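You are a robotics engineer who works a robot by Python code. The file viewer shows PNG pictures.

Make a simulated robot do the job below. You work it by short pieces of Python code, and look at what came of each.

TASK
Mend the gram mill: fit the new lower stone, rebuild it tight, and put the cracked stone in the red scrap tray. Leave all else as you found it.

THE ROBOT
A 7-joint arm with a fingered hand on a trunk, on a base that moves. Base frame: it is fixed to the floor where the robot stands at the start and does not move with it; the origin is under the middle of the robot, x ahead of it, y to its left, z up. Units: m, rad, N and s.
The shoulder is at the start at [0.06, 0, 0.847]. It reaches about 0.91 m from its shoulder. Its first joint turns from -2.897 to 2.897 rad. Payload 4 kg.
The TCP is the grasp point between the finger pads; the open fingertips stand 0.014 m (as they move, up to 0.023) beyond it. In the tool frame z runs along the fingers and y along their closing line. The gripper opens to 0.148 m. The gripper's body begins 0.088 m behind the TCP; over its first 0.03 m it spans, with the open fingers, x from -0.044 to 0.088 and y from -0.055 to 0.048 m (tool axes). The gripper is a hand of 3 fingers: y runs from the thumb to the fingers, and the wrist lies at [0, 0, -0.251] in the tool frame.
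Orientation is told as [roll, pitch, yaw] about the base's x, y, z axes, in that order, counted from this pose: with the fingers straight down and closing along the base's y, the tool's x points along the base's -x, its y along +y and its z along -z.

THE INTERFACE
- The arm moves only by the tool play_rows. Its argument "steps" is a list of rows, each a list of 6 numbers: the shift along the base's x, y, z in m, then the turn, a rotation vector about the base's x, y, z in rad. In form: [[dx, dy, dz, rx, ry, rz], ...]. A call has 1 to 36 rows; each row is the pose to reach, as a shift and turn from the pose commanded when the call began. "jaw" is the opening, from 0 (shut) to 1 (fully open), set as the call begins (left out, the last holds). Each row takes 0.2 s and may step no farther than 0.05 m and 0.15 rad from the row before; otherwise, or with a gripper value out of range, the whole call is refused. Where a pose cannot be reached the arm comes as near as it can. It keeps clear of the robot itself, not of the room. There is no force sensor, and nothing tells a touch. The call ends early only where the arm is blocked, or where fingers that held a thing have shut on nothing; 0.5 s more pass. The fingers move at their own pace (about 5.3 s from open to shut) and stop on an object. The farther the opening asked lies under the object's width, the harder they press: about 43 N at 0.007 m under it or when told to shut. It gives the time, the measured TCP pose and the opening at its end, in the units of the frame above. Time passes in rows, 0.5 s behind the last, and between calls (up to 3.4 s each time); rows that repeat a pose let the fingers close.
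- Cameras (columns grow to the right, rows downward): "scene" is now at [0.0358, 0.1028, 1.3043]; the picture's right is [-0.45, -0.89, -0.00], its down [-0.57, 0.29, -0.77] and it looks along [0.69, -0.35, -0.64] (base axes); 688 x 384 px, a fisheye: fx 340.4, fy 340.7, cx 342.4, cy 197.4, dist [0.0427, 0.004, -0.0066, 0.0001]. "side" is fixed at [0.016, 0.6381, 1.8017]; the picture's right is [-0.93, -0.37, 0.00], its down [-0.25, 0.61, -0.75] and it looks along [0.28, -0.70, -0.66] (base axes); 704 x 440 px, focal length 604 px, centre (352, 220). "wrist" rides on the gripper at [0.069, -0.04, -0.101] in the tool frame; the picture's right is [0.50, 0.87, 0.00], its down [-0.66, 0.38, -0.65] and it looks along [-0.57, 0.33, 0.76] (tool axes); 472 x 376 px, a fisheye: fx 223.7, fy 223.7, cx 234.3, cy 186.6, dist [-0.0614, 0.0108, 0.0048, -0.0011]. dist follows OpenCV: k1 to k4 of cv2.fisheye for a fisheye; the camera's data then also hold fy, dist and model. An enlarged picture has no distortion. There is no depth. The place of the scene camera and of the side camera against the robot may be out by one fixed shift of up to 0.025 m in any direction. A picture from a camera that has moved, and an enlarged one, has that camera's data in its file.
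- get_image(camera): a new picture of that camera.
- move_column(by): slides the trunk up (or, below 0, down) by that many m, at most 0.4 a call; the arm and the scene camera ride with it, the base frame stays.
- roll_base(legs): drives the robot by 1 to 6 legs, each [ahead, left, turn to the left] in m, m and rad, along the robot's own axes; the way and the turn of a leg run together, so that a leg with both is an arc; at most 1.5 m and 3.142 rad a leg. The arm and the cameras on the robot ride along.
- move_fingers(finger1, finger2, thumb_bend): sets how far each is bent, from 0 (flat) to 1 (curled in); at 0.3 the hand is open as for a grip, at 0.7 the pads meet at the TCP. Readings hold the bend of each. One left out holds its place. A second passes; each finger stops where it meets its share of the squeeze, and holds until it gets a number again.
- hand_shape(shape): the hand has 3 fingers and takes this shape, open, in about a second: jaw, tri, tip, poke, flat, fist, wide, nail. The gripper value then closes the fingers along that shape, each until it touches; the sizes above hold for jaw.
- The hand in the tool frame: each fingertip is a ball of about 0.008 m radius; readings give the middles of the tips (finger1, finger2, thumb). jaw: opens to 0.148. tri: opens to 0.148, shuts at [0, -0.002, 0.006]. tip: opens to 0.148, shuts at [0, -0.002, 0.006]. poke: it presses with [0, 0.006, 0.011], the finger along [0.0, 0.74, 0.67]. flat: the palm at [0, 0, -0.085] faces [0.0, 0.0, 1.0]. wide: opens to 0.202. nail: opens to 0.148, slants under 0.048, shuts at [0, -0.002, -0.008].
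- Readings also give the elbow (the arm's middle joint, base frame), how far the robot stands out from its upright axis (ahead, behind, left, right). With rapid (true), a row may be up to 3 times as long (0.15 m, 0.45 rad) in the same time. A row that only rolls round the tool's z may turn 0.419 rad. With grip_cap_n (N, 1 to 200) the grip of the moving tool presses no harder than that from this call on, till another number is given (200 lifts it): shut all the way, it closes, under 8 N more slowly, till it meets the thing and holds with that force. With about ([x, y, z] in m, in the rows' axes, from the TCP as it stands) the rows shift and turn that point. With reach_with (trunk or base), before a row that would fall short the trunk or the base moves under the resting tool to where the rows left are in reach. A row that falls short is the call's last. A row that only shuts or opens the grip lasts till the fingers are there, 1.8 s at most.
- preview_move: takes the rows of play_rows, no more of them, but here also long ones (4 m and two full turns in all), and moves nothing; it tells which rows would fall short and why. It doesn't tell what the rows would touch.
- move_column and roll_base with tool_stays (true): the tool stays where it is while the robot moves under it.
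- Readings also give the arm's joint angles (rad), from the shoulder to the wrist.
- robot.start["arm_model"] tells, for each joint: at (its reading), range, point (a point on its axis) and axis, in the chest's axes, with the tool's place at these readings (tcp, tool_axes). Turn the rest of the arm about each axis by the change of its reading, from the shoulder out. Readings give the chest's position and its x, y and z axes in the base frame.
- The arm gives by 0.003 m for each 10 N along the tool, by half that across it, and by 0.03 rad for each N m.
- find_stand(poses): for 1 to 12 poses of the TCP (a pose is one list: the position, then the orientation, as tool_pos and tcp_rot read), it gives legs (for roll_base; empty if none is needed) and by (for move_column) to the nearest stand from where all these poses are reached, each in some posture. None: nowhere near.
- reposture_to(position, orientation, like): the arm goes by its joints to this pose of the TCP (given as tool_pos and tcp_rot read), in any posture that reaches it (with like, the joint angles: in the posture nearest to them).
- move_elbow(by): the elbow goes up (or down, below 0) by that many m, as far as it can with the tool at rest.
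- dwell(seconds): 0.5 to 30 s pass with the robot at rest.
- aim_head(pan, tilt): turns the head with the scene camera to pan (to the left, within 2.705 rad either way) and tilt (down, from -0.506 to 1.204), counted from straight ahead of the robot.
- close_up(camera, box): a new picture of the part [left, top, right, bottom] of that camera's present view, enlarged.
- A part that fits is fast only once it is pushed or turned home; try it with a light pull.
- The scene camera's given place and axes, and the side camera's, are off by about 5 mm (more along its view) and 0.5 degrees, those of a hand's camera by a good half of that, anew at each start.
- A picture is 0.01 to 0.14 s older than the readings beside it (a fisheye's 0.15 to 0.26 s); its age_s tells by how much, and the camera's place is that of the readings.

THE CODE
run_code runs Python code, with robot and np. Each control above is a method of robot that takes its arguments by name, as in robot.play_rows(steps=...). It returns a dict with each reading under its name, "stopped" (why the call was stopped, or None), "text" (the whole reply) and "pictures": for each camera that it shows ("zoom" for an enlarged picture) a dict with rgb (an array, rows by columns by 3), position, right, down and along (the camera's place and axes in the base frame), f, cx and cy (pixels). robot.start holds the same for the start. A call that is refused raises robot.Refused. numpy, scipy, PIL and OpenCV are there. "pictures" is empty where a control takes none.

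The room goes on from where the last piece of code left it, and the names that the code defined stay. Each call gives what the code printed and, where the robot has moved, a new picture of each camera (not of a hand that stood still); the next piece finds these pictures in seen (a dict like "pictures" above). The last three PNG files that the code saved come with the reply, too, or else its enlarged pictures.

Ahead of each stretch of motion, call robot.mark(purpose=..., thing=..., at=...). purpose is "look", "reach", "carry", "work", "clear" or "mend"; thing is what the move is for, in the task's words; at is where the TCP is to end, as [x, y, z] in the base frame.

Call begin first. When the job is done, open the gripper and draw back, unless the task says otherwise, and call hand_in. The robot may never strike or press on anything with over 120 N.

Request:
begin()

```text
The code runs in /workdir/runs/start0.
time: 0.0
tool_pos: [0.0932, -0.3851, 1.0028]
tcp_rot: [0.001, 0.0, -0.001]
gripper_width: 0.148
shape: jaw
bend: [0.3, 0.3, 0.3]
fingertips: [[0.07, 0.0411, 0.0064], [-0.0712, 0.0415, 0.006], [-0.0003, -0.0818, 0.0056]]
joint angles: [-0.642, -0.696, -1.264, 1.353, -0.712, 1.934, -2.405]
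elbow: [-0.084, -0.152, 1.1148]
trunk travel left (down, up): [-0.282, 0.308]
robot x, y, heading: [-0.0004, 0.0008, -0.0]
stands out: [0.261, 0.286, 0.309, 0.476]
chest position: [-0.0001, -0.0, 0.8473]
chest axes: [[1.0, 0.0, 0.0001], [0.0, 1.0, 0.0], [-0.0001, 0.0, 1.0]]
head pan, tilt: [-0.464, 0.689]
at 0 s; pictures: scene, wrist, side
```

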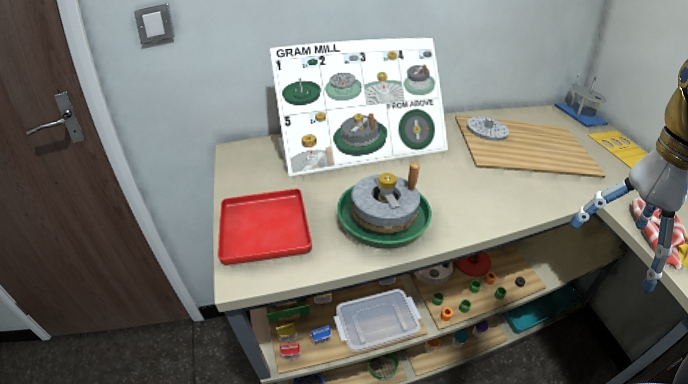

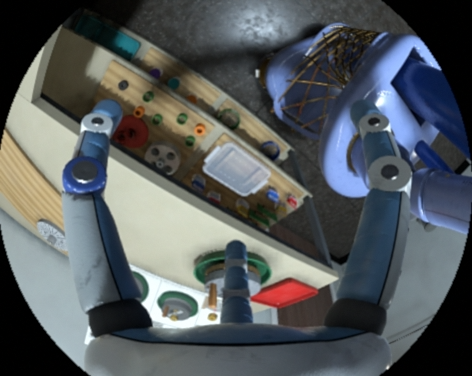

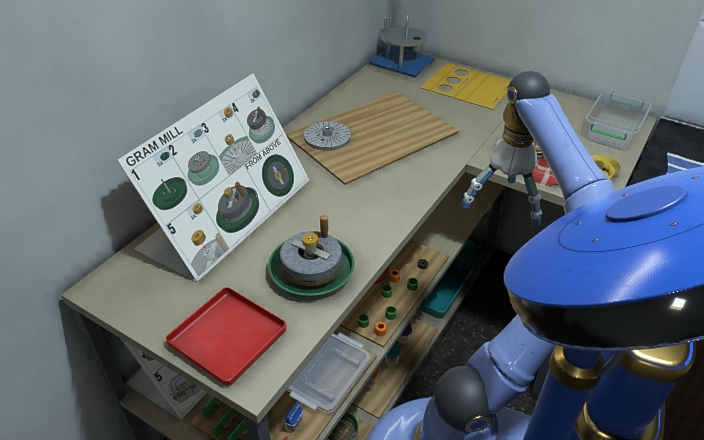

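```python
from PIL import Image
import cv2
print(robot.start.keys())
print(robot.start['arm_model'])
for k,v in robot.start['pictures'].items():
    print(k,{a:b for a,b in v.items() if a!='rgb'})
z1=robot.close_up(camera='scene',box=[265,25,455,180])
print({a:b for a,b in z1['pictures']['zoom'].items() if a!='rgb'}, z1['pictures']['zoom']['rgb'].shape)
z2=robot.close_up(camera='scene',box=[325,150,445,255])
z3=robot.close_up(camera='side',box=[255,205,365,305])
```

```text
dict_keys(['stopped', 'text', 'time', 'tool_pos', 'tcp_rot', 'gripper_width', 'shape', 'bend', 'fingertips', 'joint angles', 'elbow', 'trunk travel left (down, up)', 'robot x, y, heading', 'stands out', 'chest position', 'chest axes', 'head pan, tilt', 'pictures', 'arm_model'])
{'at': [-0.64228, -0.69569, -1.26362, 1.35211, -0.71244, 1.934, -2.40541], 'range': [[-2.86234, 2.86234], [-1.46608, 2.05949], [-2.56563, 2.56563], [0.03491, 2.56563], [-2.86234, 2.86234], [-2.00713, 2.00713], [-3.00197, 3.00197]], 'point': [[0.0601, 0.0, -0.1617], [0.0601, 0.0, 0.0002], [0.0083, -0.0387, 0.0777], [-0.085, -0.1519, 0.2657], [-0.0444, -0.2324, 0.3283], [0.0936, -0.3847, 0.4065], [0.0936, -0.3847, 0.3365]], 'axis': [[-0.0001, 0.0, -1.0], [-0.599, 0.8008, 0.0], [-0.5131, -0.3838, 0.7677], [0.4049, 0.6804, 0.6108], [0.6275, -0.6927, 0.3556], [0.7412, 0.6713, -0.0002], [0.0001, -0.0004, -1.0]], 'slides': [False, False, False, False, False, False, False], 'tcp': [0.0937, -0.3848, 0.1558], 'tool_axes': [[-1.0, 0.0002, -0.0001], [0.0002, 1.0, -0.0004], [0.0001, -0.0004, -1.0]]}
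scene {'position': array([0.0358, 0.1028, 1.3043]), 'right': array([-4.482e-01, -8.939e-01, -1.000e-04]), 'down': array([-0.5689,  0.2853, -0.7713]), 'along': array([ 0.6895, -0.3456, -0.6365]), 'f': 340.4, 'cx': 342.4, 'cy': 197.4, 'fy': 340.7, 'dist': array([ 0.0427,  0.004 , -0.0066,  0.0001]), 'model': 'fisheye', 'age_s': 0.172}
wrist {'position': array([ 0.0261, -0.425 ,  1.1031]), 'right': array([-5.003e-01,  8.658e-01, -2.000e-04]), 'down': array([0.6555, 0.3789, 0.6533]), 'along': array([ 0.5657,  0.3267, -0.7571]), 'f': 223.7, 'cx': 234.3, 'cy': 186.6, 'fy': 223.7, 'dist': array([-0.0614,  0.0108,  0.0048, -0.0011]), 'model': 'fisheye', 'age_s': 0.193}
side {'position': array([0.016 , 0.6381, 1.8017]), 'right': array([-0.9271, -0.3748,  0.    ]), 'down': array([-0.2469,  0.6108, -0.7523]), 'along': array([ 0.2819, -0.6975, -0.6588]), 'f': 604.4, 'cx': 352.0, 'cy': 220.0, 'age_s': 0.022}
{'position': array([0.0358, 0.1028, 1.3043]), 'right': array([-4.482e-01, -8.939e-01, -1.000e-04]), 'down': array([-0.5689,  0.2853, -0.7713]), 'along': array([ 0.6895, -0.3456, -0.6365]), 'f': 1108.7, 'cx': 276.7, 'cy': 686.4, 'age_s': 0.172} (688, 688, 3)
at 0 s; pictures: 002_zoom.png, 003_zoom.png, 004_zoom.png
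```

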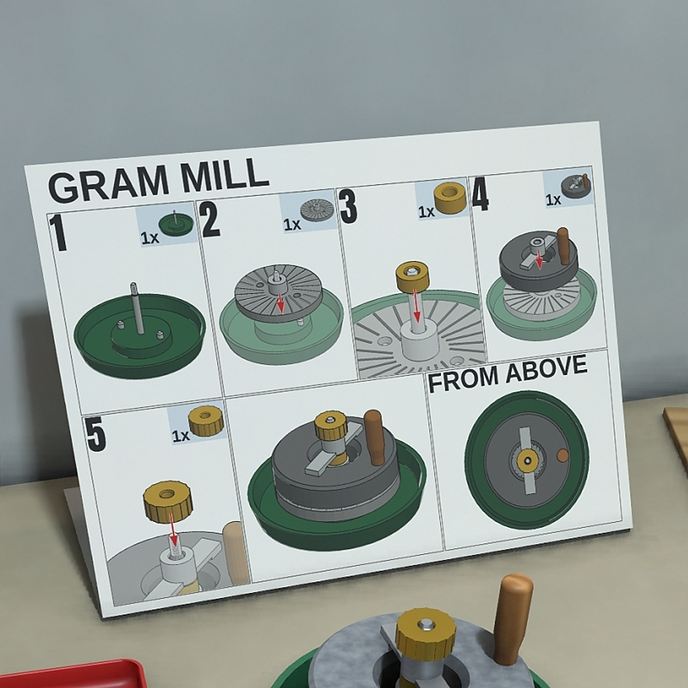

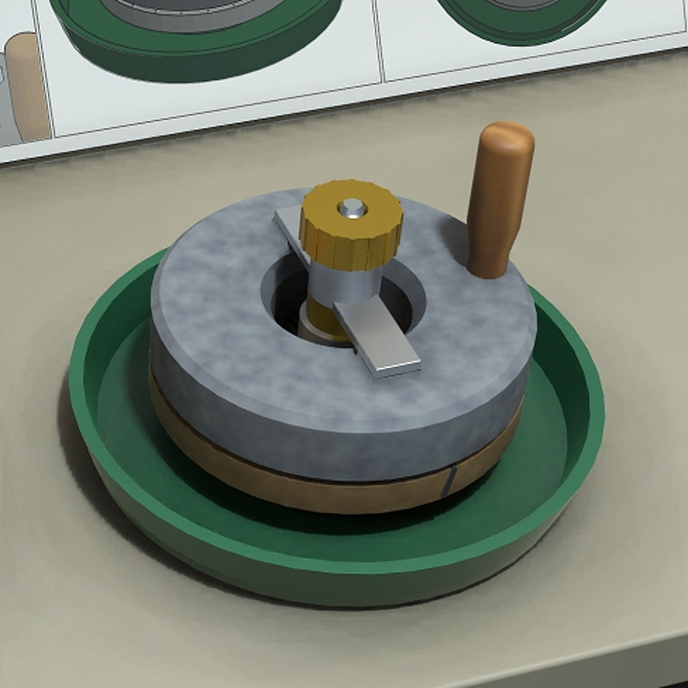

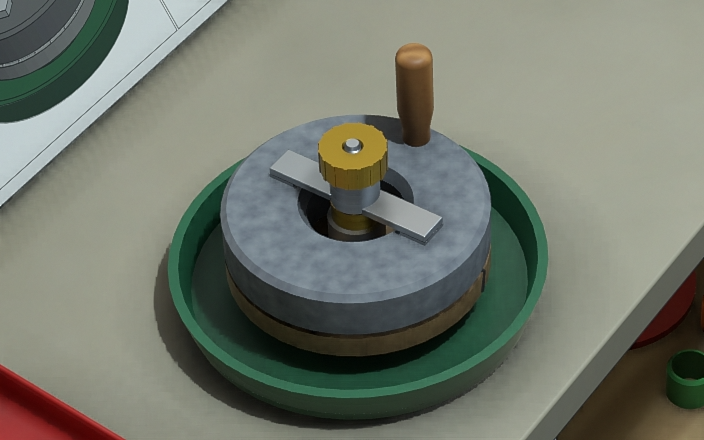

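```python
a=robot.close_up(camera='scene',box=[272,52,366,118])
b=robot.close_up(camera='scene',box=[358,45,440,112])
c=robot.close_up(camera='scene',box=[280,108,345,175])
```

```text
at 0 s; pictures: 005_zoom.png, 006_zoom.png, 007_zoom.png
```

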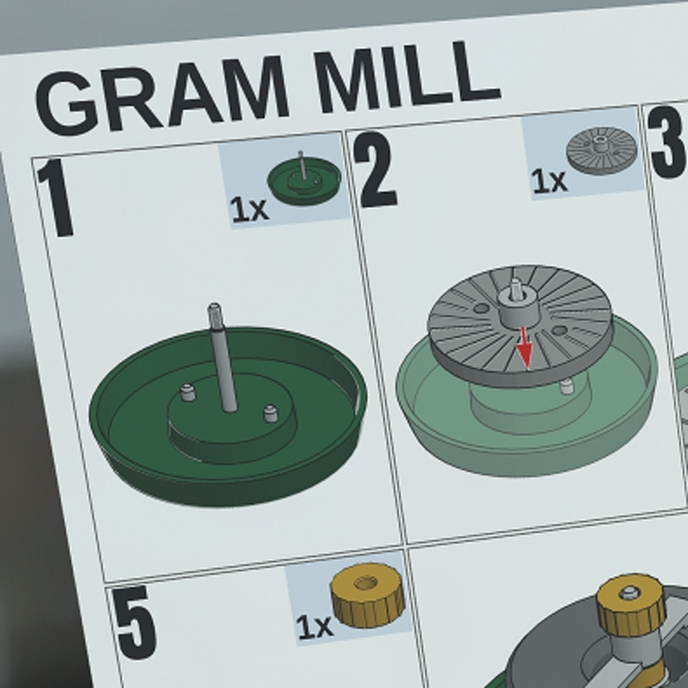

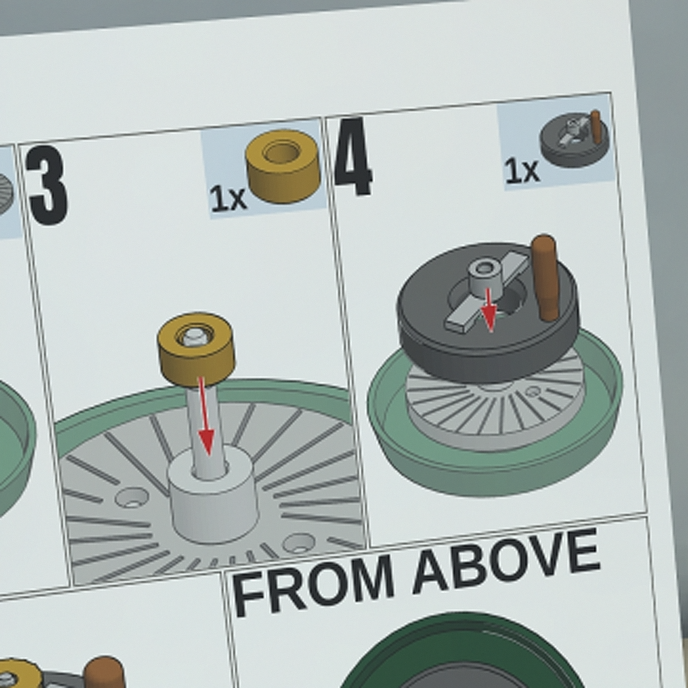

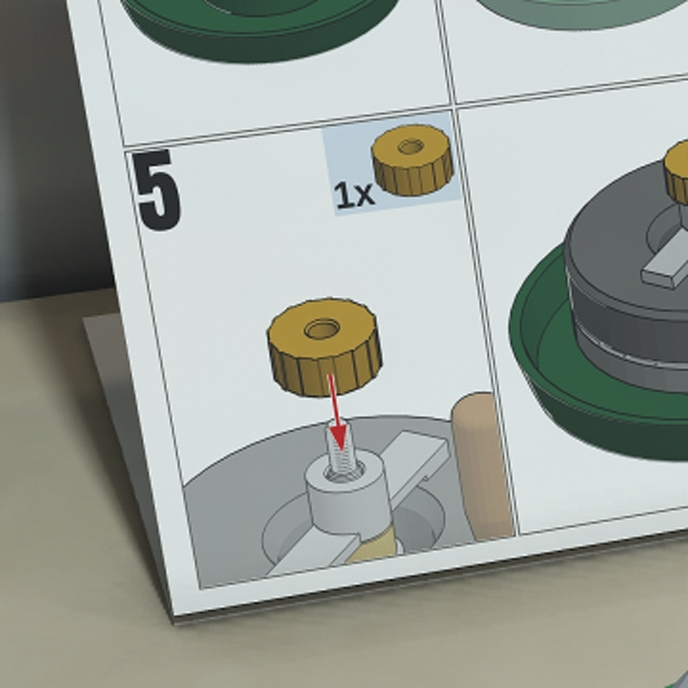

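```python
z4=robot.close_up(camera='scene',box=[460,100,520,155])
z5=robot.close_up(camera='side',box=[295,110,365,160])
c=robot.close_up(camera='scene',box=[330,100,445,165])
```

```text
at 0 s; pictures: 008_zoom.png, 009_zoom.png, 010_zoom.png
```

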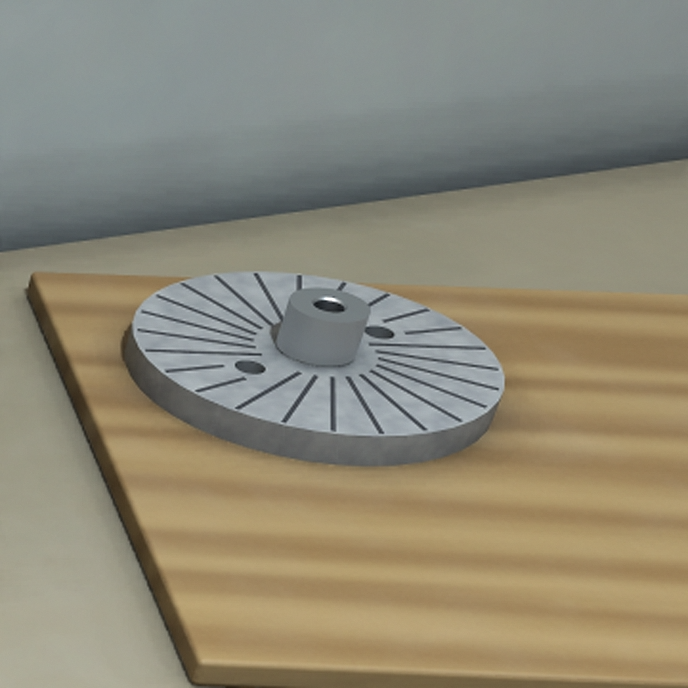

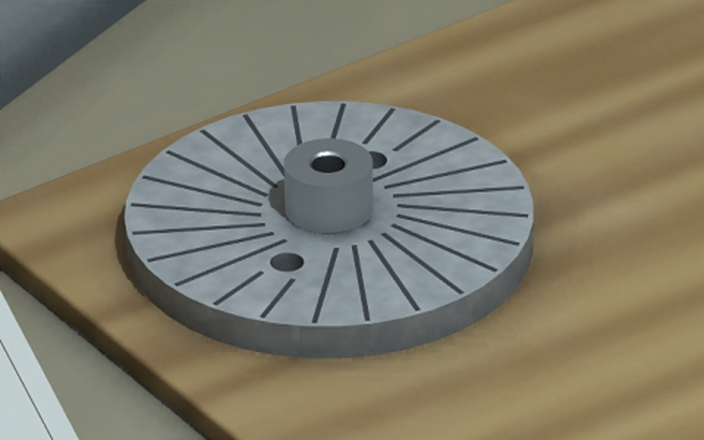

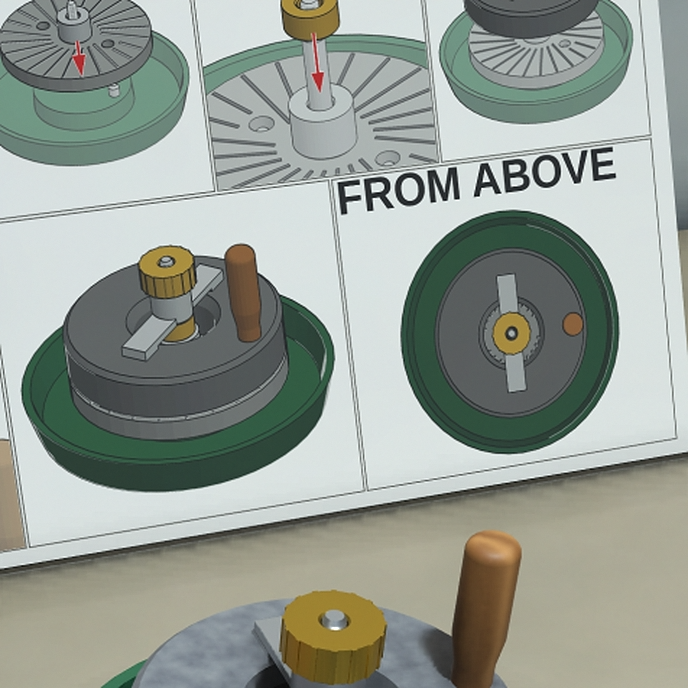

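```python
from scipy.spatial.transform import Rotation as R
from scipy.optimize import least_squares
np.set_printoptions(precision=4,suppress=True)
def ray(c,u,v):
    x=(u-c['cx'])/c['f']; y=(v-c['cy'])/c.get('fy',c['f'])
    if c.get('model')=='fisheye':
        td=np.hypot(x,y); k=c['dist']; t=td
        for _ in range(30):
            f=t*(1+k[0]*t**2+k[1]*t**4+k[2]*t**6+k[3]*t**8)-td
            df=1+3*k[0]*t**2+5*k[1]*t**4+7*k[2]*t**6+9*k[3]*t**8
            t-=f/df
        s=np.sin(t)/td if td>1e-9 else 1
        d=np.array([x*s,y*s,np.cos(t)])
    else:
        d=np.array([x,y,1.])
    w=d[0]*np.array(c['right'])+d[1]*np.array(c['down'])+d[2]*np.array(c['along'])
    return np.array(c['position'],float),w/np.linalg.norm(w)
def proj(c,P):
    P=np.atleast_2d(P)-np.array(c['position'])
    x=P@np.array(c['right']);y=P@np.array(c['down']);z=P@np.array(c['along'])
    if c.get('model')=='fisheye':
        r=np.hypot(x,y);t=np.arctan2(r,z);k=c['dist']
        td=t*(1+k[0]*t**2+k[1]*t**4+k[2]*t**6+k[3]*t**8)
        xx=x/np.maximum(r,1e-12)*td;yy=y/np.maximum(r,1e-12)*td
    else:
        xx=x/z;yy=y/z
    return np.stack([c['cx']+c['f']*xx,c['cy']+c.get('fy',c['f'])*yy],1)
def tri(*obs):
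    A=np.zeros((3,3));b=np.zeros(3);rs=[]
    for c,u,v in obs:
        o,d=ray(c,u,v);M=np.eye(3)-np.outer(d,d);A+=M;b+=M@o;rs.append((o,M))
    p=np.linalg.solve(A,b)
    return p,[float(np.linalg.norm(M@(p-o))) for o,M in rs]
def onz(c,u,v,z):
    o,d=ray(c,u,v);return o+d*(z-o[2])/d[2]
Z=lambda r:r['pictures']['zoom']
S0=robot.start['pictures']['scene'];D0=robot.start['pictures']['side'];W0=robot.start['pictures']['wrist']
print('spindle top',tri((Z(z2),351,205),(Z(z3),352.5,144)))
print('handle top',tri((Z(z2),508,132),(Z(z3),414,51)))
print('bar corner',tri((Z(z2),420,360),(Z(z3),442,218)),tri((Z(z2),377,369),(Z(z3),425,238)))
print('new hub',tri((Z(z4),329,303),(Z(z5),328,161)))
print('hole1',tri((Z(z4),250,367),(Z(z5),287,262)))
print('hole2',tri((Z(z4),379,332),(Z(z5),372,160)))
print('table corner',tri((S0,217,305),(D0,258,417)),tri((S0,216,145),(D0,62,294)))
print('board',tri((S0,456,115),(D0,287,134)),tri((S0,476,166),(D0,345,182)),tri((S0,606,176),(D0,459,130)),tri((S0,568,129),(D0,396,91)))
print('tray',tri((S0,219,263),(D0,229,384)),tri((S0,312,250),(D0,287,324)),tri((S0,299,189),(D0,227,288)),tri((S0,221,199),(D0,165,338)))
w1=robot.close_up(camera='wrist',box=[180,235,290,335])
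w2=robot.close_up(camera='wrist',box=[20,205,90,270])
```

```text
spindle top (array([ 0.4487, -0.197 ,  0.9339]), [0.0014818395974529712, 0.0014818395974528905])
handle top (array([ 0.4395, -0.2504,  0.9526]), [0.0011743843806180795, 0.0011743843806181536])
bar corner (array([ 0.4031, -0.1975,  0.901 ]), [0.001796978819964614, 0.0017969788199647928]) (array([ 0.4054, -0.1824,  0.9009]), [0.0020741373260680343, 0.0020741373260681206])
new hub (array([ 0.6257, -0.6872,  0.8725]), [0.0021659147727453127, 0.00216591477274523])
hole1 (array([ 0.6271, -0.6565,  0.8526]), [0.002265292275597369, 0.0022652922755974185])
hole2 (array([ 0.6247, -0.7196,  0.8539]), [0.0021747468855878387, 0.0021747468855880473])
table corner (array([0.3926, 0.1601, 0.8242]), [0.0030870434870910184, 0.0030870434870909538]) (array([0.9183, 0.0637, 0.8304]), [0.001443816039233318, 0.0014438160392333543])
board (array([ 0.7385, -0.6548,  0.8459]), [0.0024960647570231816, 0.002496064757023722]) (array([ 0.5023, -0.5156,  0.8365]), [0.0006555660711975185, 0.0006555660711977629]) (array([ 0.2858, -0.866 ,  0.8411]), [0.002296887864834658, 0.00229688786483462]) (array([ 0.5368, -1.0449,  0.8256]), [0.005611143850025147, 0.005611143850025204])
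tray (array([0.463 , 0.1339, 0.8483]), [0.0012359812529489612, 0.0012359812529489761]) (array([ 0.4276, -0.0323,  0.8432]), [0.0009474497572399949, 0.0009474497572400148]) (array([ 0.5865, -0.0679,  0.8545]), [0.0031517242599100356, 0.0031517242599100165]) (array([0.6273, 0.0948, 0.8582]), [0.001957918016479132, 0.0019579180164792927])
at 0 s; pictures: 011_zoom.png, 012_zoom.png
```

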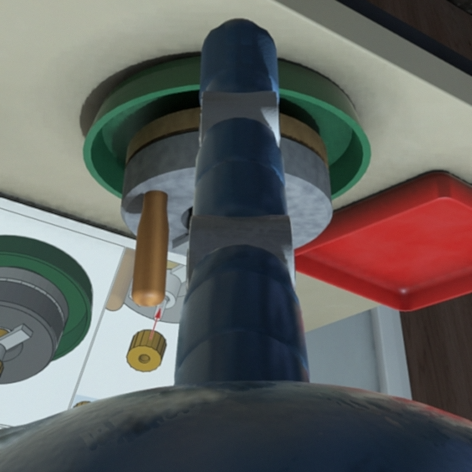

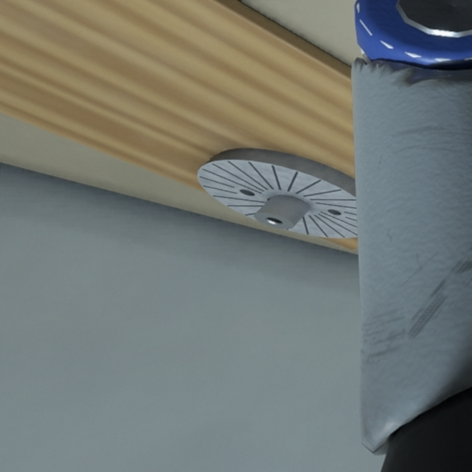

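```python
h1=robot.close_up(camera='scene',box=[560,170,688,300])
h2=robot.close_up(camera='side',box=[450,130,560,235])
print(w1['pictures']['zoom'].keys())
print(tri((Z(w2),274,221),(Z(z4),329,303)),tri((Z(w2),274,221),(Z(z5),328,161)))
```

```text
dict_keys(['position', 'right', 'down', 'along', 'f', 'cx', 'cy', 'age_s', 'rgb'])
(array([ 0.6031, -0.6593,  0.8891]), [0.0006992972135620785, 0.0006992972135616573]) (array([ 0.6172, -0.6654,  0.8841]), [0.0010812940761804485, 0.0010812940761805556])
at 0 s; pictures: 013_zoom.png, 014_zoom.png
```

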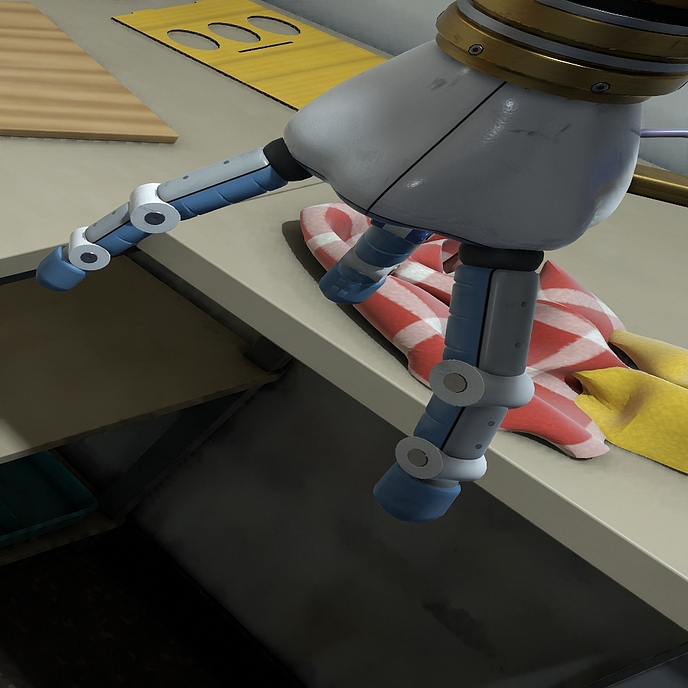

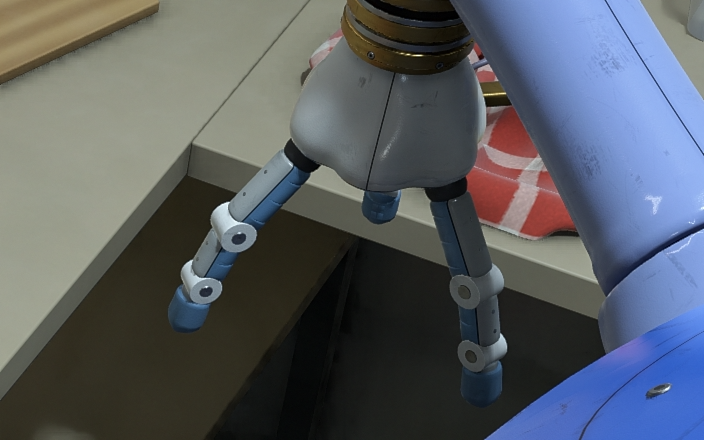

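```python
R0=np.diag([-1.,1,-1])
def Rtool(rpy): return R.from_euler('xyz',rpy).as_matrix()@R0
def tips(r): return np.array(r['tool_pos'])+np.array(r['fingertips'])@Rtool(r['tcp_rot']).T
T=tips(robot.start);print(T)
print(proj(Z(h1),T));print(proj(Z(h2),T))
o1=[(408,494),(57,273),(343,283)];o2=[(481,388),(187,315),(380,205)]
for i in range(3):
    p,e=tri((Z(h1),*o1[i]),(Z(h2),*o2[i]));print(p,T[i]-p,e)
print(tri((Z(w1),149,298),(Z(z2),508,132)))
```

```text
[[ 0.0232 -0.3439  0.9964]
 [ 0.1644 -0.3437  0.9968]
 [ 0.0934 -0.4669  0.9971]]
[[382.3579 487.7333]
 [ 41.8229 270.5879]
 [326.6911 281.397 ]]
[[462.6502 385.8135]
 [175.1033 314.9954]
 [366.5762 207.1217]]
[ 0.0162 -0.3366  1.0046] [ 0.007  -0.0073 -0.0082] [0.001585543651064023, 0.001585543651064047]
[ 0.1576 -0.3394  1.0028] [ 0.0069 -0.0042 -0.0059] [0.0005633694592561029, 0.0005633694592561438]
[ 0.0876 -0.4654  1.0013] [ 0.0058 -0.0015 -0.0042] [0.0007783391515460146, 0.0007783391515460141]
(array([ 0.4293, -0.2423,  0.962 ]), [0.00029912034335416714, 0.0002991203433541552])
at 0 s; pictures: none, as the robot has not moved
```

```python
def topview(c,z,x0,x1,y0,y1,res):
    xs=np.arange(x1,x0,-res);ys=np.arange(y1,y0,-res)
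    X,Y=np.meshgrid(xs,ys,indexing='ij')
    uv=proj(c,np.stack([X.ravel(),Y.ravel(),np.full(X.size,z)],1)).astype(np.float32)
    im=cv2.remap(np.ascontiguousarray(c['rgb']),uv[:,0].reshape(X.shape),uv[:,1].reshape(X.shape),cv2.INTER_CUBIC)
    return im
def grid(im,x0,x1,y0,y1,res,step):
    im=im.copy()
    for x in np.arange(np.ceil(x0/step)*step,x1,step):
        r=int(round((x1-x)/res));cv2.line(im,(0,r),(im.shape[1],r),(255,255,0),1);cv2.putText(im,'%.2f'%x,(0,r-2),0,0.4,(255,255,255),1)
    for y in np.arange(np.ceil(y0/step)*step,y1,step):
        r=int(round((y1-y)/res));cv2.line(im,(r,0),(r,im.shape[0]),(255,255,0),1);cv2.putText(im,'%.2f'%y,(r+2,12),0,0.4,(255,255,255),1)
    return im
bx=(-0.4,1.0,-1.2,0.3,0.0015)
Image.fromarray(grid(topview(D0,0.827,*bx),*bx,0.1)).save('top1.png')
Image.fromarray(grid(topview(S0,0.827,*bx),*bx,0.1)).save('top2.png')
for poses in ([[0.455,-0.2,0.92,0,0,0],[0.455,-0.2,1.0,0,0,0],[0.53,0.03,0.86,0,0,0]],
              [[0.63,-0.69,0.865,0,0,0]],
              [[0.455,-0.2,0.92,0,0,0],[0.455,-0.2,1.0,0,0,0],[0.53,0.03,0.86,0,0,0],[0.63,-0.69,0.865,0,0,0]]):
    print(robot.find_stand(poses=poses)['text'])
```

```text
legs: []
by: 0.1
legs: None
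by: None
legs: None
by: None
at 0 s; pictures: scene, wrist, side, top1.png, top2.png
```

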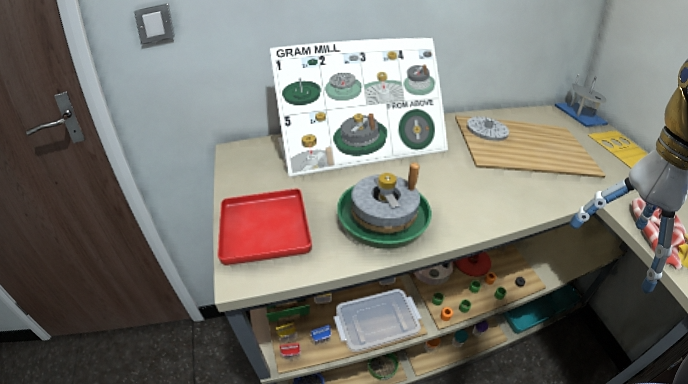

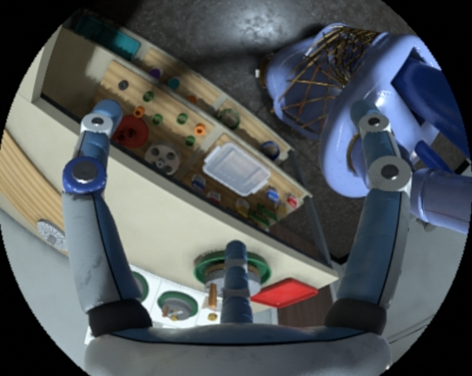

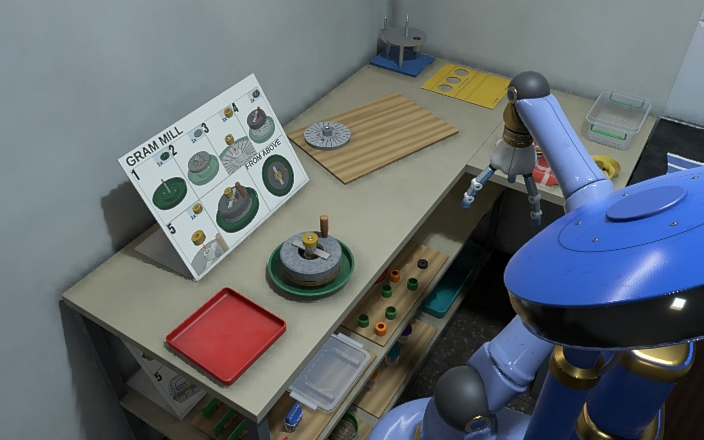

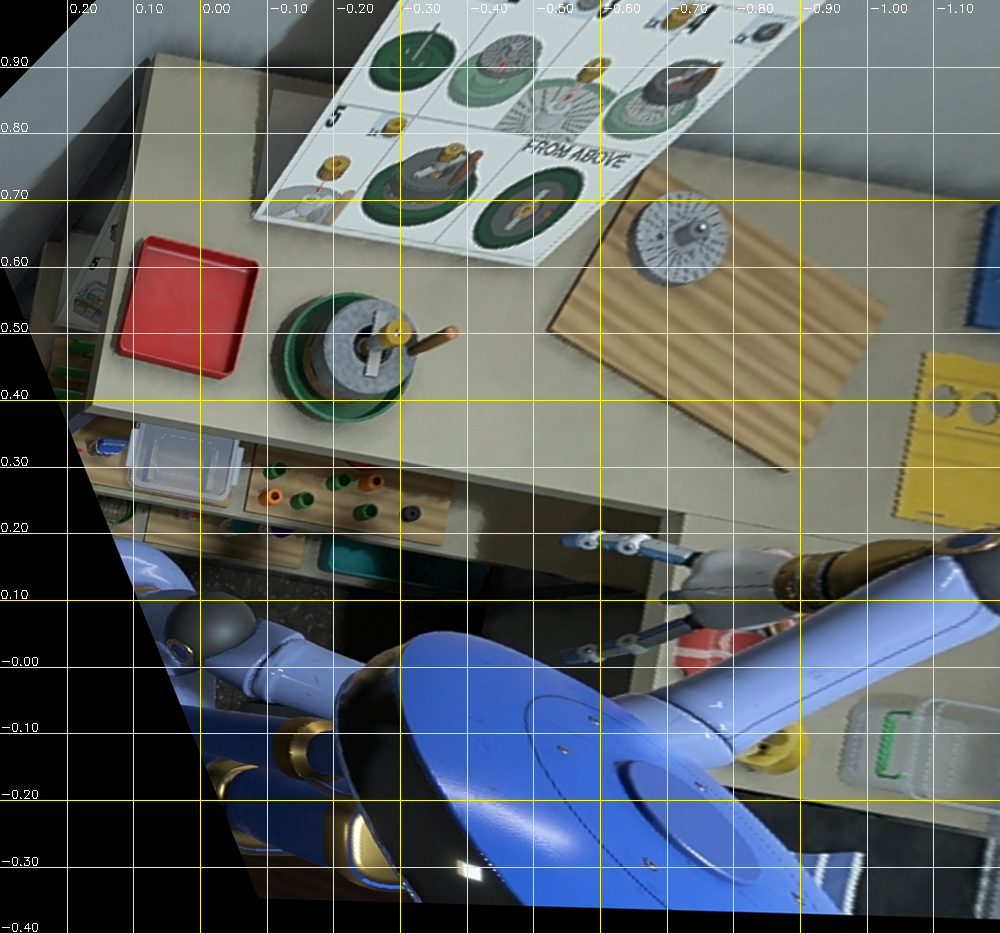

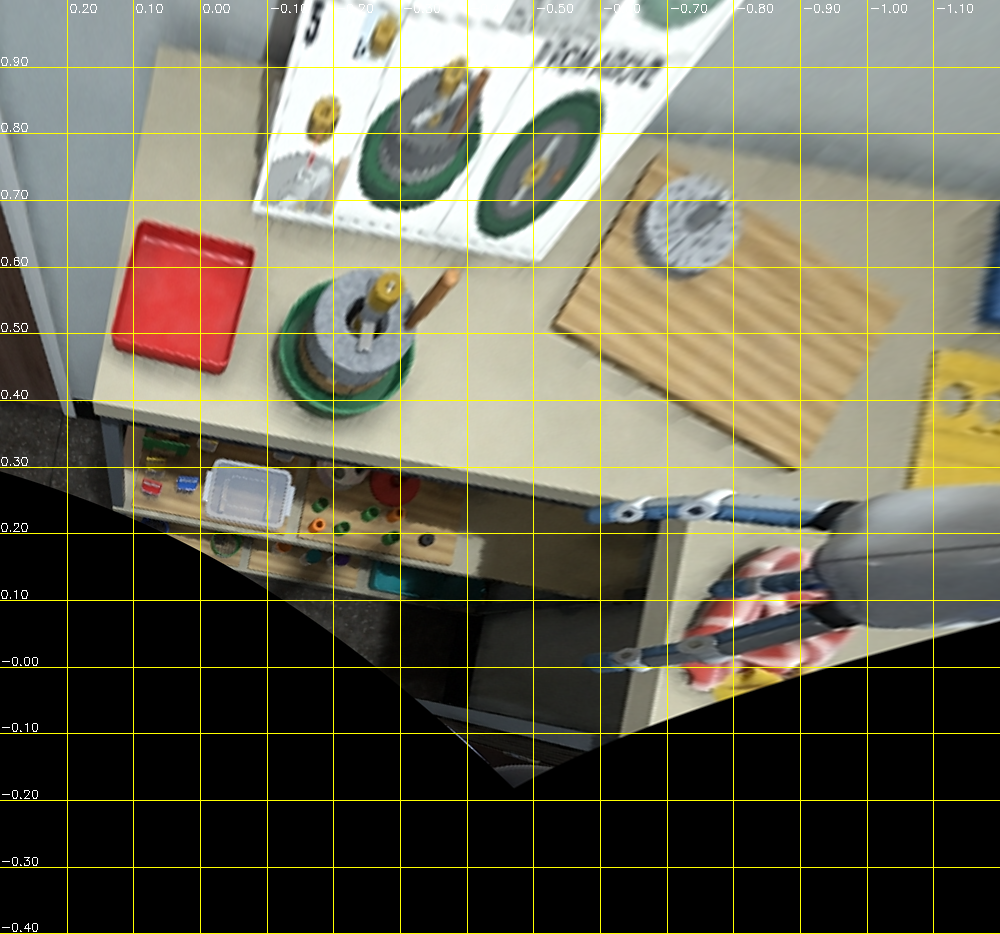

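```python
def rpy_of(Rm): return R.from_matrix(Rm@R0.T).as_euler('xyz')
def lean(az,tilt,yaw):
    # fingers lean toward azimuth az
    ax=np.array([np.sin(az),-np.cos(az),0])
    return R.from_rotvec(ax*tilt).as_matrix()@Rtool([0,0,yaw])
import time
for p,t,y in [((0.63,-0.69),0.1,0),((0.63,-0.69),0.2,0),((0.63,-0.69),0.3,0),((0.63,-0.69),0.45,0),((0.63,-0.69),0.6,0),((0.61,-0.67),0,0),((0.59,-0.66),0,0),((0.56,-0.64),0,0),((0.52,-0.62),0,0),((0.63,-0.69),0,-1),((0.63,-0.69),0,1)]:
    Rm=lean(-0.55,t,y)
    r=robot.find_stand(poses=[[p[0],p[1],0.865,*rpy_of(Rm)]])
    print(p,t,y,Rm[:,2],r['legs'],r['by'])
b1=robot.close_up(camera='wrist',box=[230,0,430,200])
b2=robot.close_up(camera='side',box=[340,240,704,440])
```

```text
(0.63, -0.69) 0.1 0 [ 0.0851 -0.0522 -0.995 ] [[0.0, -0.375, 0.0]] 0.2
(0.63, -0.69) 0.2 0 [ 0.1694 -0.1038 -0.9801] [[0.0, -0.375, 0.0]] 0.2
(0.63, -0.69) 0.3 0 [ 0.2519 -0.1545 -0.9553] [[0.0, -0.375, 0.0]] 0.2
(0.63, -0.69) 0.45 0 [ 0.3708 -0.2274 -0.9004] [[0.0, -0.375, 0.0]] 0.2
(0.63, -0.69) 0.6 0 [ 0.4814 -0.2951 -0.8253] [[0.0, -0.375, 0.0]] 0.1
(0.61, -0.67) 0 0 [ 0.  0. -1.] [[0.0, -0.375, 0.0]] 0.2
(0.59, -0.66) 0 0 [ 0.  0. -1.] [[0.0, -0.375, 0.0]] 0.2
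(0.56, -0.64) 0 0 [ 0.  0. -1.] [[0.0, -0.375, 0.0]] 0.2
(0.52, -0.62) 0 0 [ 0.  0. -1.] [[0.0, -0.375, 0.0]] 0.2
(0.63, -0.69) 0 -1 [ 0.  0. -1.] None None
(0.63, -0.69) 0 1 [ 0.  0. -1.] None None
at 0 s; pictures: scene, wrist, side, 030_zoom.png, 031_zoom.png
```

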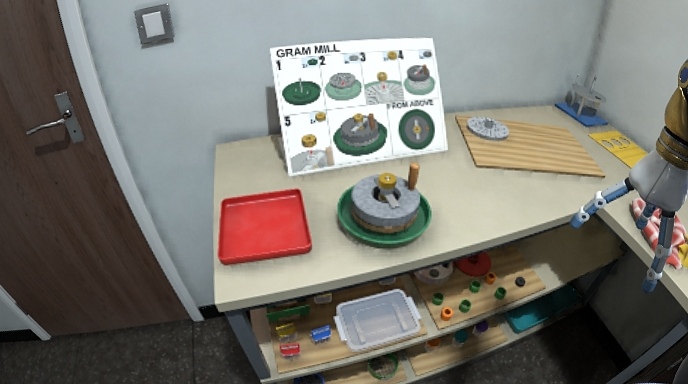

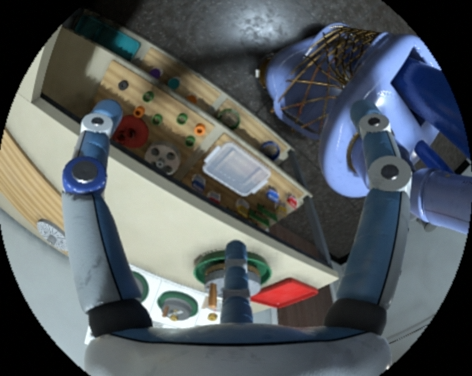

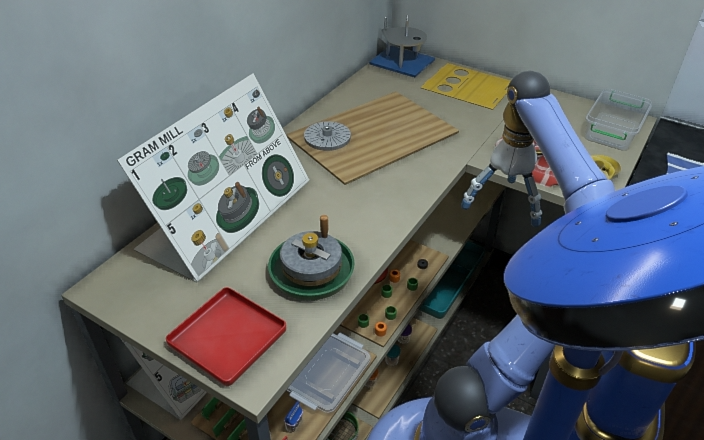

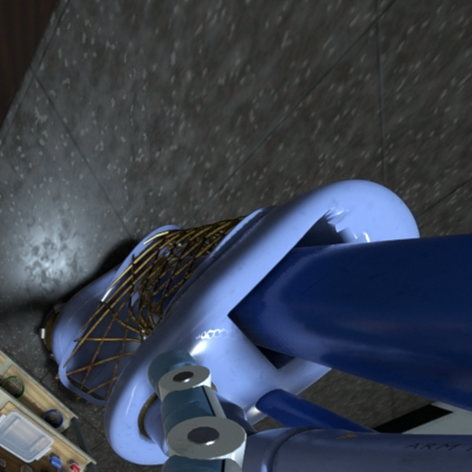

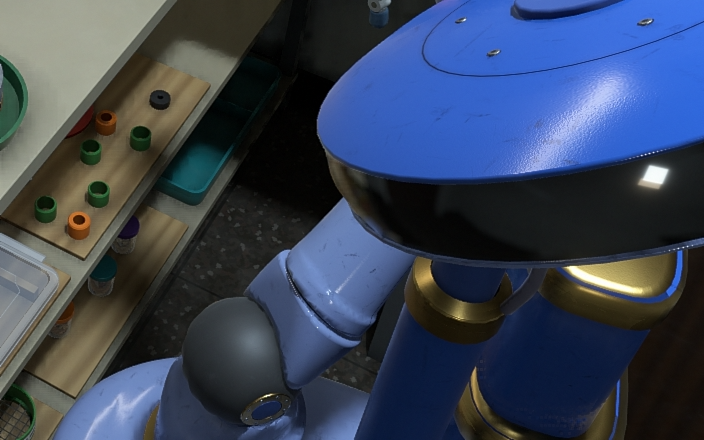

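```python
bx=(-0.7,0.7,-1.0,0.5,0.0018)
Image.fromarray(grid(topview(W0,0.05,*bx),*bx,0.1)).save('top1.png')
Image.fromarray(grid(topview(W0,0.66,*(-0.4,0.5,-0.9,0.3,0.0015)),*(-0.4,0.5,-0.9,0.3,0.0015),0.1)).save('top2.png')
b1=robot.close_up(camera='wrist',box=[100,0,330,130])
Image.fromarray(Z(b1)['rgb']).save('b1.png')
```

```text
at 0 s; pictures: top1.png, top2.png, b1.png
```

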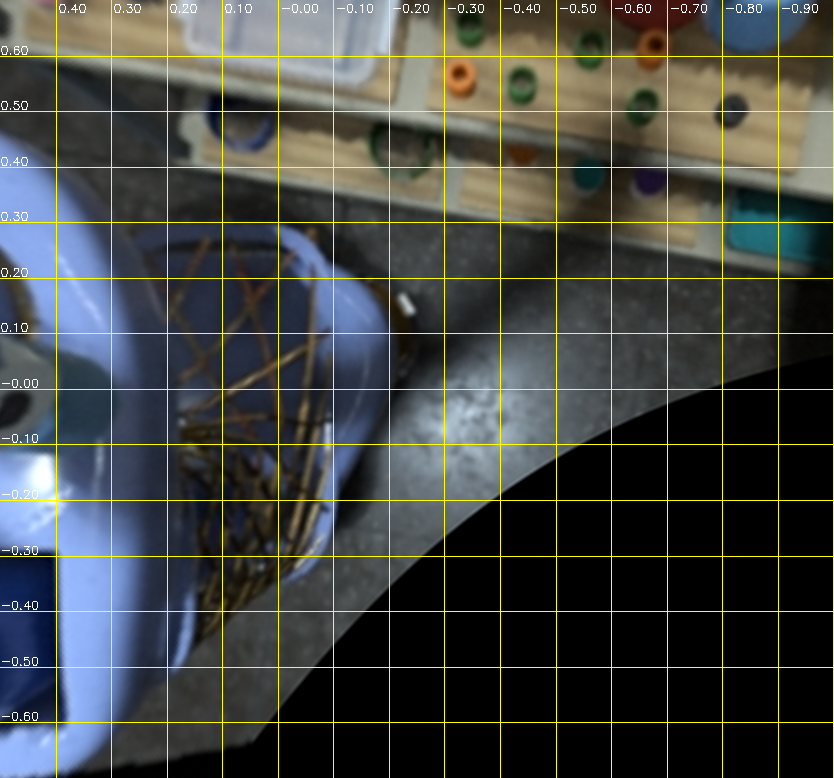

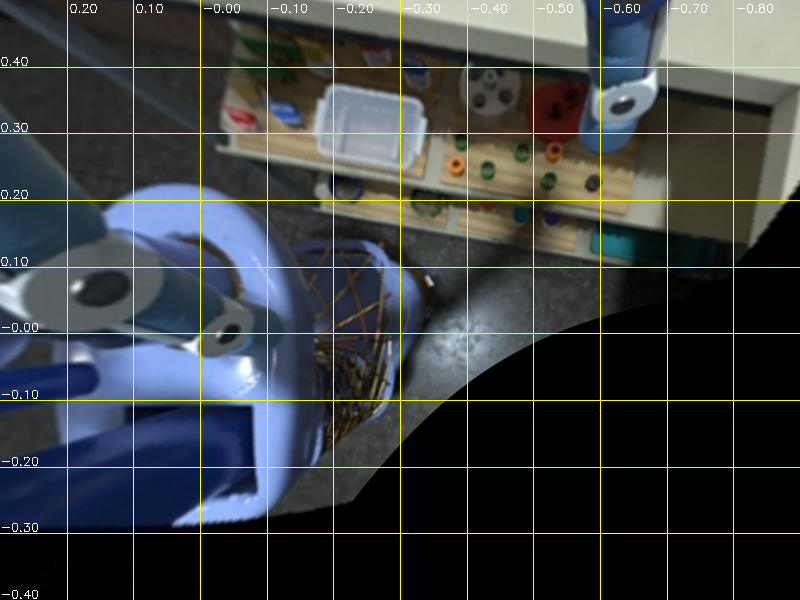

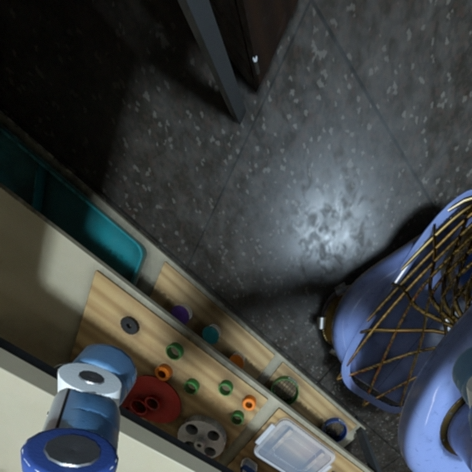

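```python
AM=robot.start['arm_model']
def fk(q):
    Rm=np.eye(3);t=np.zeros(3);pts=[]
    for i in range(7):
        a=np.array(AM['axis'][i]);a=a/np.linalg.norm(a);p=np.array(AM['point'][i])
        pts.append(Rm@p+t)
        Ri=R.from_rotvec(a*(q[i]-AM['at'][i])).as_matrix()
        t=Rm@(p-Ri@p)+t;Rm=Rm@Ri
    return Rm@np.array(AM['tcp'])+t,Rm@np.array(AM['tool_axes']).T,np.array(pts)
for q4 in (0.035,0.1,0.2,0.3,0.4,0.5,0.6,0.8):
    q=list(AM['at']);q[3]=q4;_,_,P=fk(q);print(q4,np.linalg.norm(P[5]-P[1]))
LOG=[]
def rd(r,tag=''):
    LOG.append((tag,{k:v for k,v in r.items() if k!='pictures'},cmd['p'].copy(),cmd['yaw']))
    print(tag,'t',r['time'],'stopped',r['stopped'],'\n pos',r['tool_pos'],'cmd',cmd['p'],'rot',r['tcp_rot'],'cmdyaw %.3f'%cmd['yaw'],'w',r['gripper_width'],'\n tips',r['fingertips'],'bend',r['bend'],'\n q',r['joint angles'],'elbow',r['elbow'],'chest',r['chest position'])
cmd={'p':np.array([0.0935,-0.3849,1.003]),'yaw':0.0}
r=robot.preview_move(steps=[[0.35,0.19,0.02,0,0,-2.0],[0.35,0.19,0.02,0,0,-3.8]])
print(r['text']);print(r.keys())
```

```text
0.035 0.6611569839062734
0.1 0.662803379491441
0.2 0.6639695395173734
0.3 0.6634767681183652
0.4 0.6613262984105538
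0.5 0.657523511801715
0.6 0.65207792471794
0.8 0.6363169390422924
every row is in reach
fingertips at the last pose, as now bent (base frame): [[0.475, -0.271, 1.017], [0.362, -0.184, 1.017], [0.494, -0.13, 1.017]]
dict_keys(['stopped', 'text', 'every row is in reach', 'fingertips at the last pose, as now bent (base frame)', 'pictures'])
at 0 s; pictures: scene, wrist, side
```

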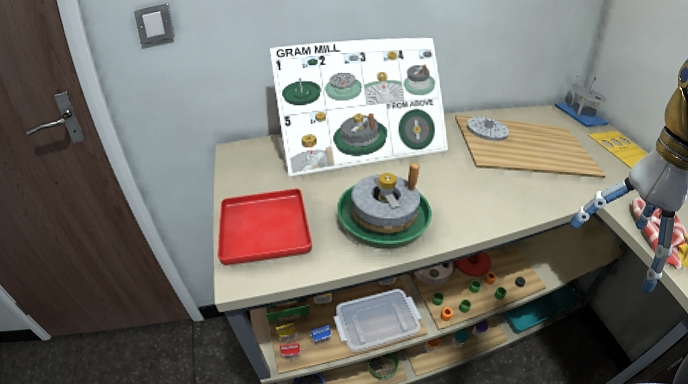

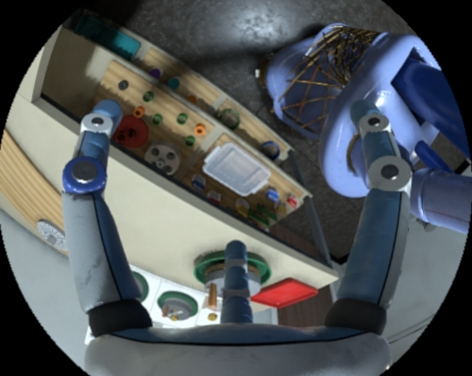

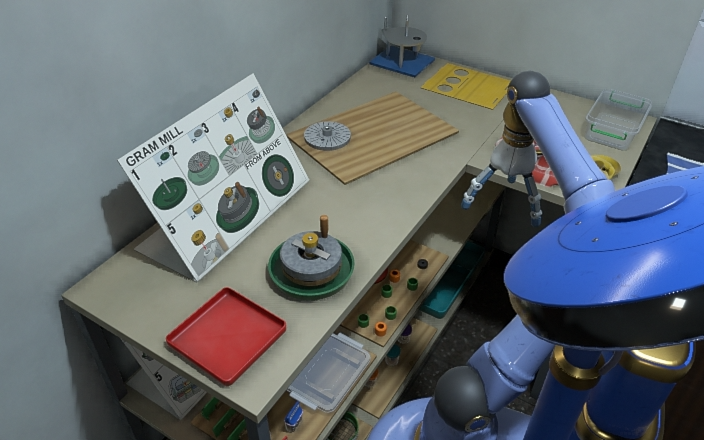

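```python
def circ_on_axis(c,pts,axy,z0=0.9,r0=0.03):
    def f(x): return [np.linalg.norm(onz(c,u,v,x[0])[:2]-axy)-x[1] for u,v in pts]
    s=least_squares(f,[z0,r0]);return s.x,np.abs(s.fun).max()
for nm,c,top,F in [('scene',Z(z2),(351,204),{'nut top':[(301,208),(403,209),(352,180),(352,238)],'nut bot':[(301,241),(401,243),(350,271)],'hub':[(309,285),(381,285),(335,306)],'up top outer':[(150,305),(537,320),(340,433),(230,412),(470,403)],'up bot':[(151,370),(340,481),(240,460),(480,445)],'low bot':[(340,514),(240,494),(480,476),(170,440)],'pan rim':[(69,380),(605,410),(340,575),(150,515),(520,533)],'pan bot':[(340,606),(200,570),(480,578)]}),
 ('side',Z(z3),(352.5,143),{'nut top':[(318,146),(388,146),(353,123),(353,170)],'nut bot':[(320,167),(388,167),(354,190)],'up top outer':[(221,208),(491,205),(356,303),(355,114)],'up bot':[(356,335),(260,305),(460,300)],'low bot':[(356,356),(270,332),(450,329)],'pan rim':[(168,262),(548,255),(358,397)],'pan bot':[(358,418),(250,393),(470,392)]})]:
    axy=onz(c,*top,0.9339)[:2]
    for k,p in F.items(): print(nm,k,circ_on_axis(c,p,axy,0.9,0.05 if 'nut' not in k and 'hub' not in k else 0.017))
print('handle w',np.linalg.norm(onz(Z(z3),395,62,0.947)-onz(Z(z3),433,62,0.947)))
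print('handle base',tri((Z(z2),487,268),(Z(z3),416.5,137)))
print('new stone dia',np.linalg.norm(onz(Z(z5),125,210,0.853)-onz(Z(z5),534,210,0.853)),'hub',np.linalg.norm(onz(Z(z5),284,162,0.8725)-onz(Z(z5),372.5,162,0.8725)),'bore',np.linalg.norm(onz(Z(z5),310,162,0.8725)-onz(Z(z5),346,162,0.8725)),'pin hole',np.linalg.norm(onz(Z(z5),270,262,0.853)-onz(Z(z5),304,262,0.853)))
print('spindle',np.linalg.norm(onz(Z(z2),340,208,0.932)-onz(Z(z2),363,208,0.932)))
```

```text
scene nut top (array([0.9322, 0.0166]), np.float64(0.0007540896341071482))
scene nut bot (array([0.8715, 0.058 ]), np.float64(0.01364004371384181))
scene hub (array([0.9002, 0.0125]), np.float64(0.000868478294107352))
scene up top outer (array([0.8915, 0.0661]), np.float64(0.003008824630593085))
scene up bot (array([0.8699, 0.0657]), np.float64(0.0008513173166202481))
scene low bot (array([0.8546, 0.0658]), np.float64(0.0007077987875034469))
scene pan rim (array([0.8572, 0.0945]), np.float64(0.0012644846158505474))
scene pan bot (array([0.832 , 0.0853]), np.float64(0.00022506856797567532))
side nut top (array([0.9317, 0.0167]), np.float64(0.00024583586036504637))
side nut bot (array([0.838 , 0.0805]), np.float64(0.01288531201519312))
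side up top outer (array([0.8926, 0.0662]), np.float64(0.00022107138027807616))
side up bot (array([0.8686, 0.0646]), np.float64(0.0011851917591199912))
side low bot (array([0.8535, 0.0643]), np.float64(0.0010734504395933098))
side pan rim (array([0.8583, 0.0945]), np.float64(0.0005431567095853379))
side pan bot (array([0.8382, 0.0905]), np.float64(0.001840564794359123))
handle w 0.018568277163178083
handle base (array([ 0.4411, -0.2526,  0.8934]), [0.0013932834903371799, 0.0013932834903371287])
new stone dia 0.13224912764156183 hub 0.028377320806358457 bore 0.0115433169381797 pin hole 0.010849160022065095
spindle 0.0076302826305044
at 0 s; pictures: none, as the robot has not moved
```

```python
def ease(n):
    s=np.arange(1,n+1)/n
    return 0.5*s+0.5*(3*s**2-2*s**3)
def play(P,Y,tag='',**kw):
    rows=[[*(np.array(p)-cmd['p']),0,0,y-cmd['yaw']] for p,y in zip(P,Y)]
    rows=[[float(x) for x in r] for r in rows]
    r=robot.play_rows(steps=rows,**kw)
    cmd['p']=np.array(P[-1],float);cmd['yaw']=float(Y[-1])
    rd(r,tag)
    if r['stopped']: print(r['text'])
    return r
def path(pts,rad=0.03):
    pts=[np.array(p,float) for p in pts];out=[pts[0]]
    for i in range(1,len(pts)-1):
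        a,b,c=pts[i-1],pts[i],pts[i+1]
        la,lc=np.linalg.norm(a-b),np.linalg.norm(c-b)
        ri=rad[i-1] if hasattr(rad,'__len__') else rad
        p0=b+(a-b)*min(ri/la,0.5);p2=b+(c-b)*min(ri/lc,0.5)
        for t in np.linspace(0,1,15): out.append((1-t)**2*p0+2*t*(1-t)*b+t*t*p2)
    out.append(pts[-1]);out=np.array(out)
    s=np.r_[0,np.cumsum(np.linalg.norm(np.diff(out,axis=0),axis=1))]
    return out,s
def plan(via,yaw=None,v=0.035,w=0.3,rad=0.03,nmin=2,p0=None,y0=None):
    p0=cmd['p'] if p0 is None else p0;y0=cmd['yaw'] if y0 is None else y0
    yaw=y0 if yaw is None else yaw
    o,s=path([p0]+list(via),rad)
    n=int(max(nmin,np.ceil(s[-1]/v),np.ceil(abs(yaw-y0)/w)))
    e=ease(n)
    P=np.stack([np.interp(e*s[-1],s,o[:,k]) for k in range(3)],1) if s[-1]>0 else np.tile(o[-1],(n,1))
    return list(P),list(y0+e*(yaw-y0))
def go(via,yaw=None,v=0.035,w=0.3,rad=0.03,nmin=2,tag='',**kw):
    P,Y=plan(via,yaw,v,w,rad,nmin);return play(P,Y,tag,**kw)
def hold(n,tag='',**kw): return play([cmd['p']]*n,[cmd['yaw']]*n,tag,**kw)
robot.mark(purpose='reach',thing='mill nut',at=[0.45,-0.195,0.93])
r=robot.move_column(by=0.2,tool_stays=True);rd(r,'column')
try:
    r=go([[0.447,-0.195,1.0]],yaw=-3.3,v=0.03,w=0.22,jaw=0.42,tag='hover nut')
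except robot.Refused as e: print('REF',e)
```

```text
column t 3.4 stopped None 
 pos [0.0944, -0.3857, 1.0023] cmd [ 0.0935 -0.3849  1.003 ] rot [0.001, 0.0, -0.001] cmdyaw 0.000 w 0.148 
 tips [[0.07, 0.0411, 0.0064], [-0.0712, 0.0415, 0.006], [-0.0003, -0.0818, 0.0056]] bend [0.3, 0.3, 0.3] 
 q [-0.536, -0.897, -1.405, 1.918, -0.885, 1.478, -2.234] elbow [-0.1462, -0.1644, 1.259] chest [-0.0011, -0.0002, 1.0454]
REF row 2 steps farther than a row can; nothing moved
at 3 s; pictures: scene, wrist, side
```

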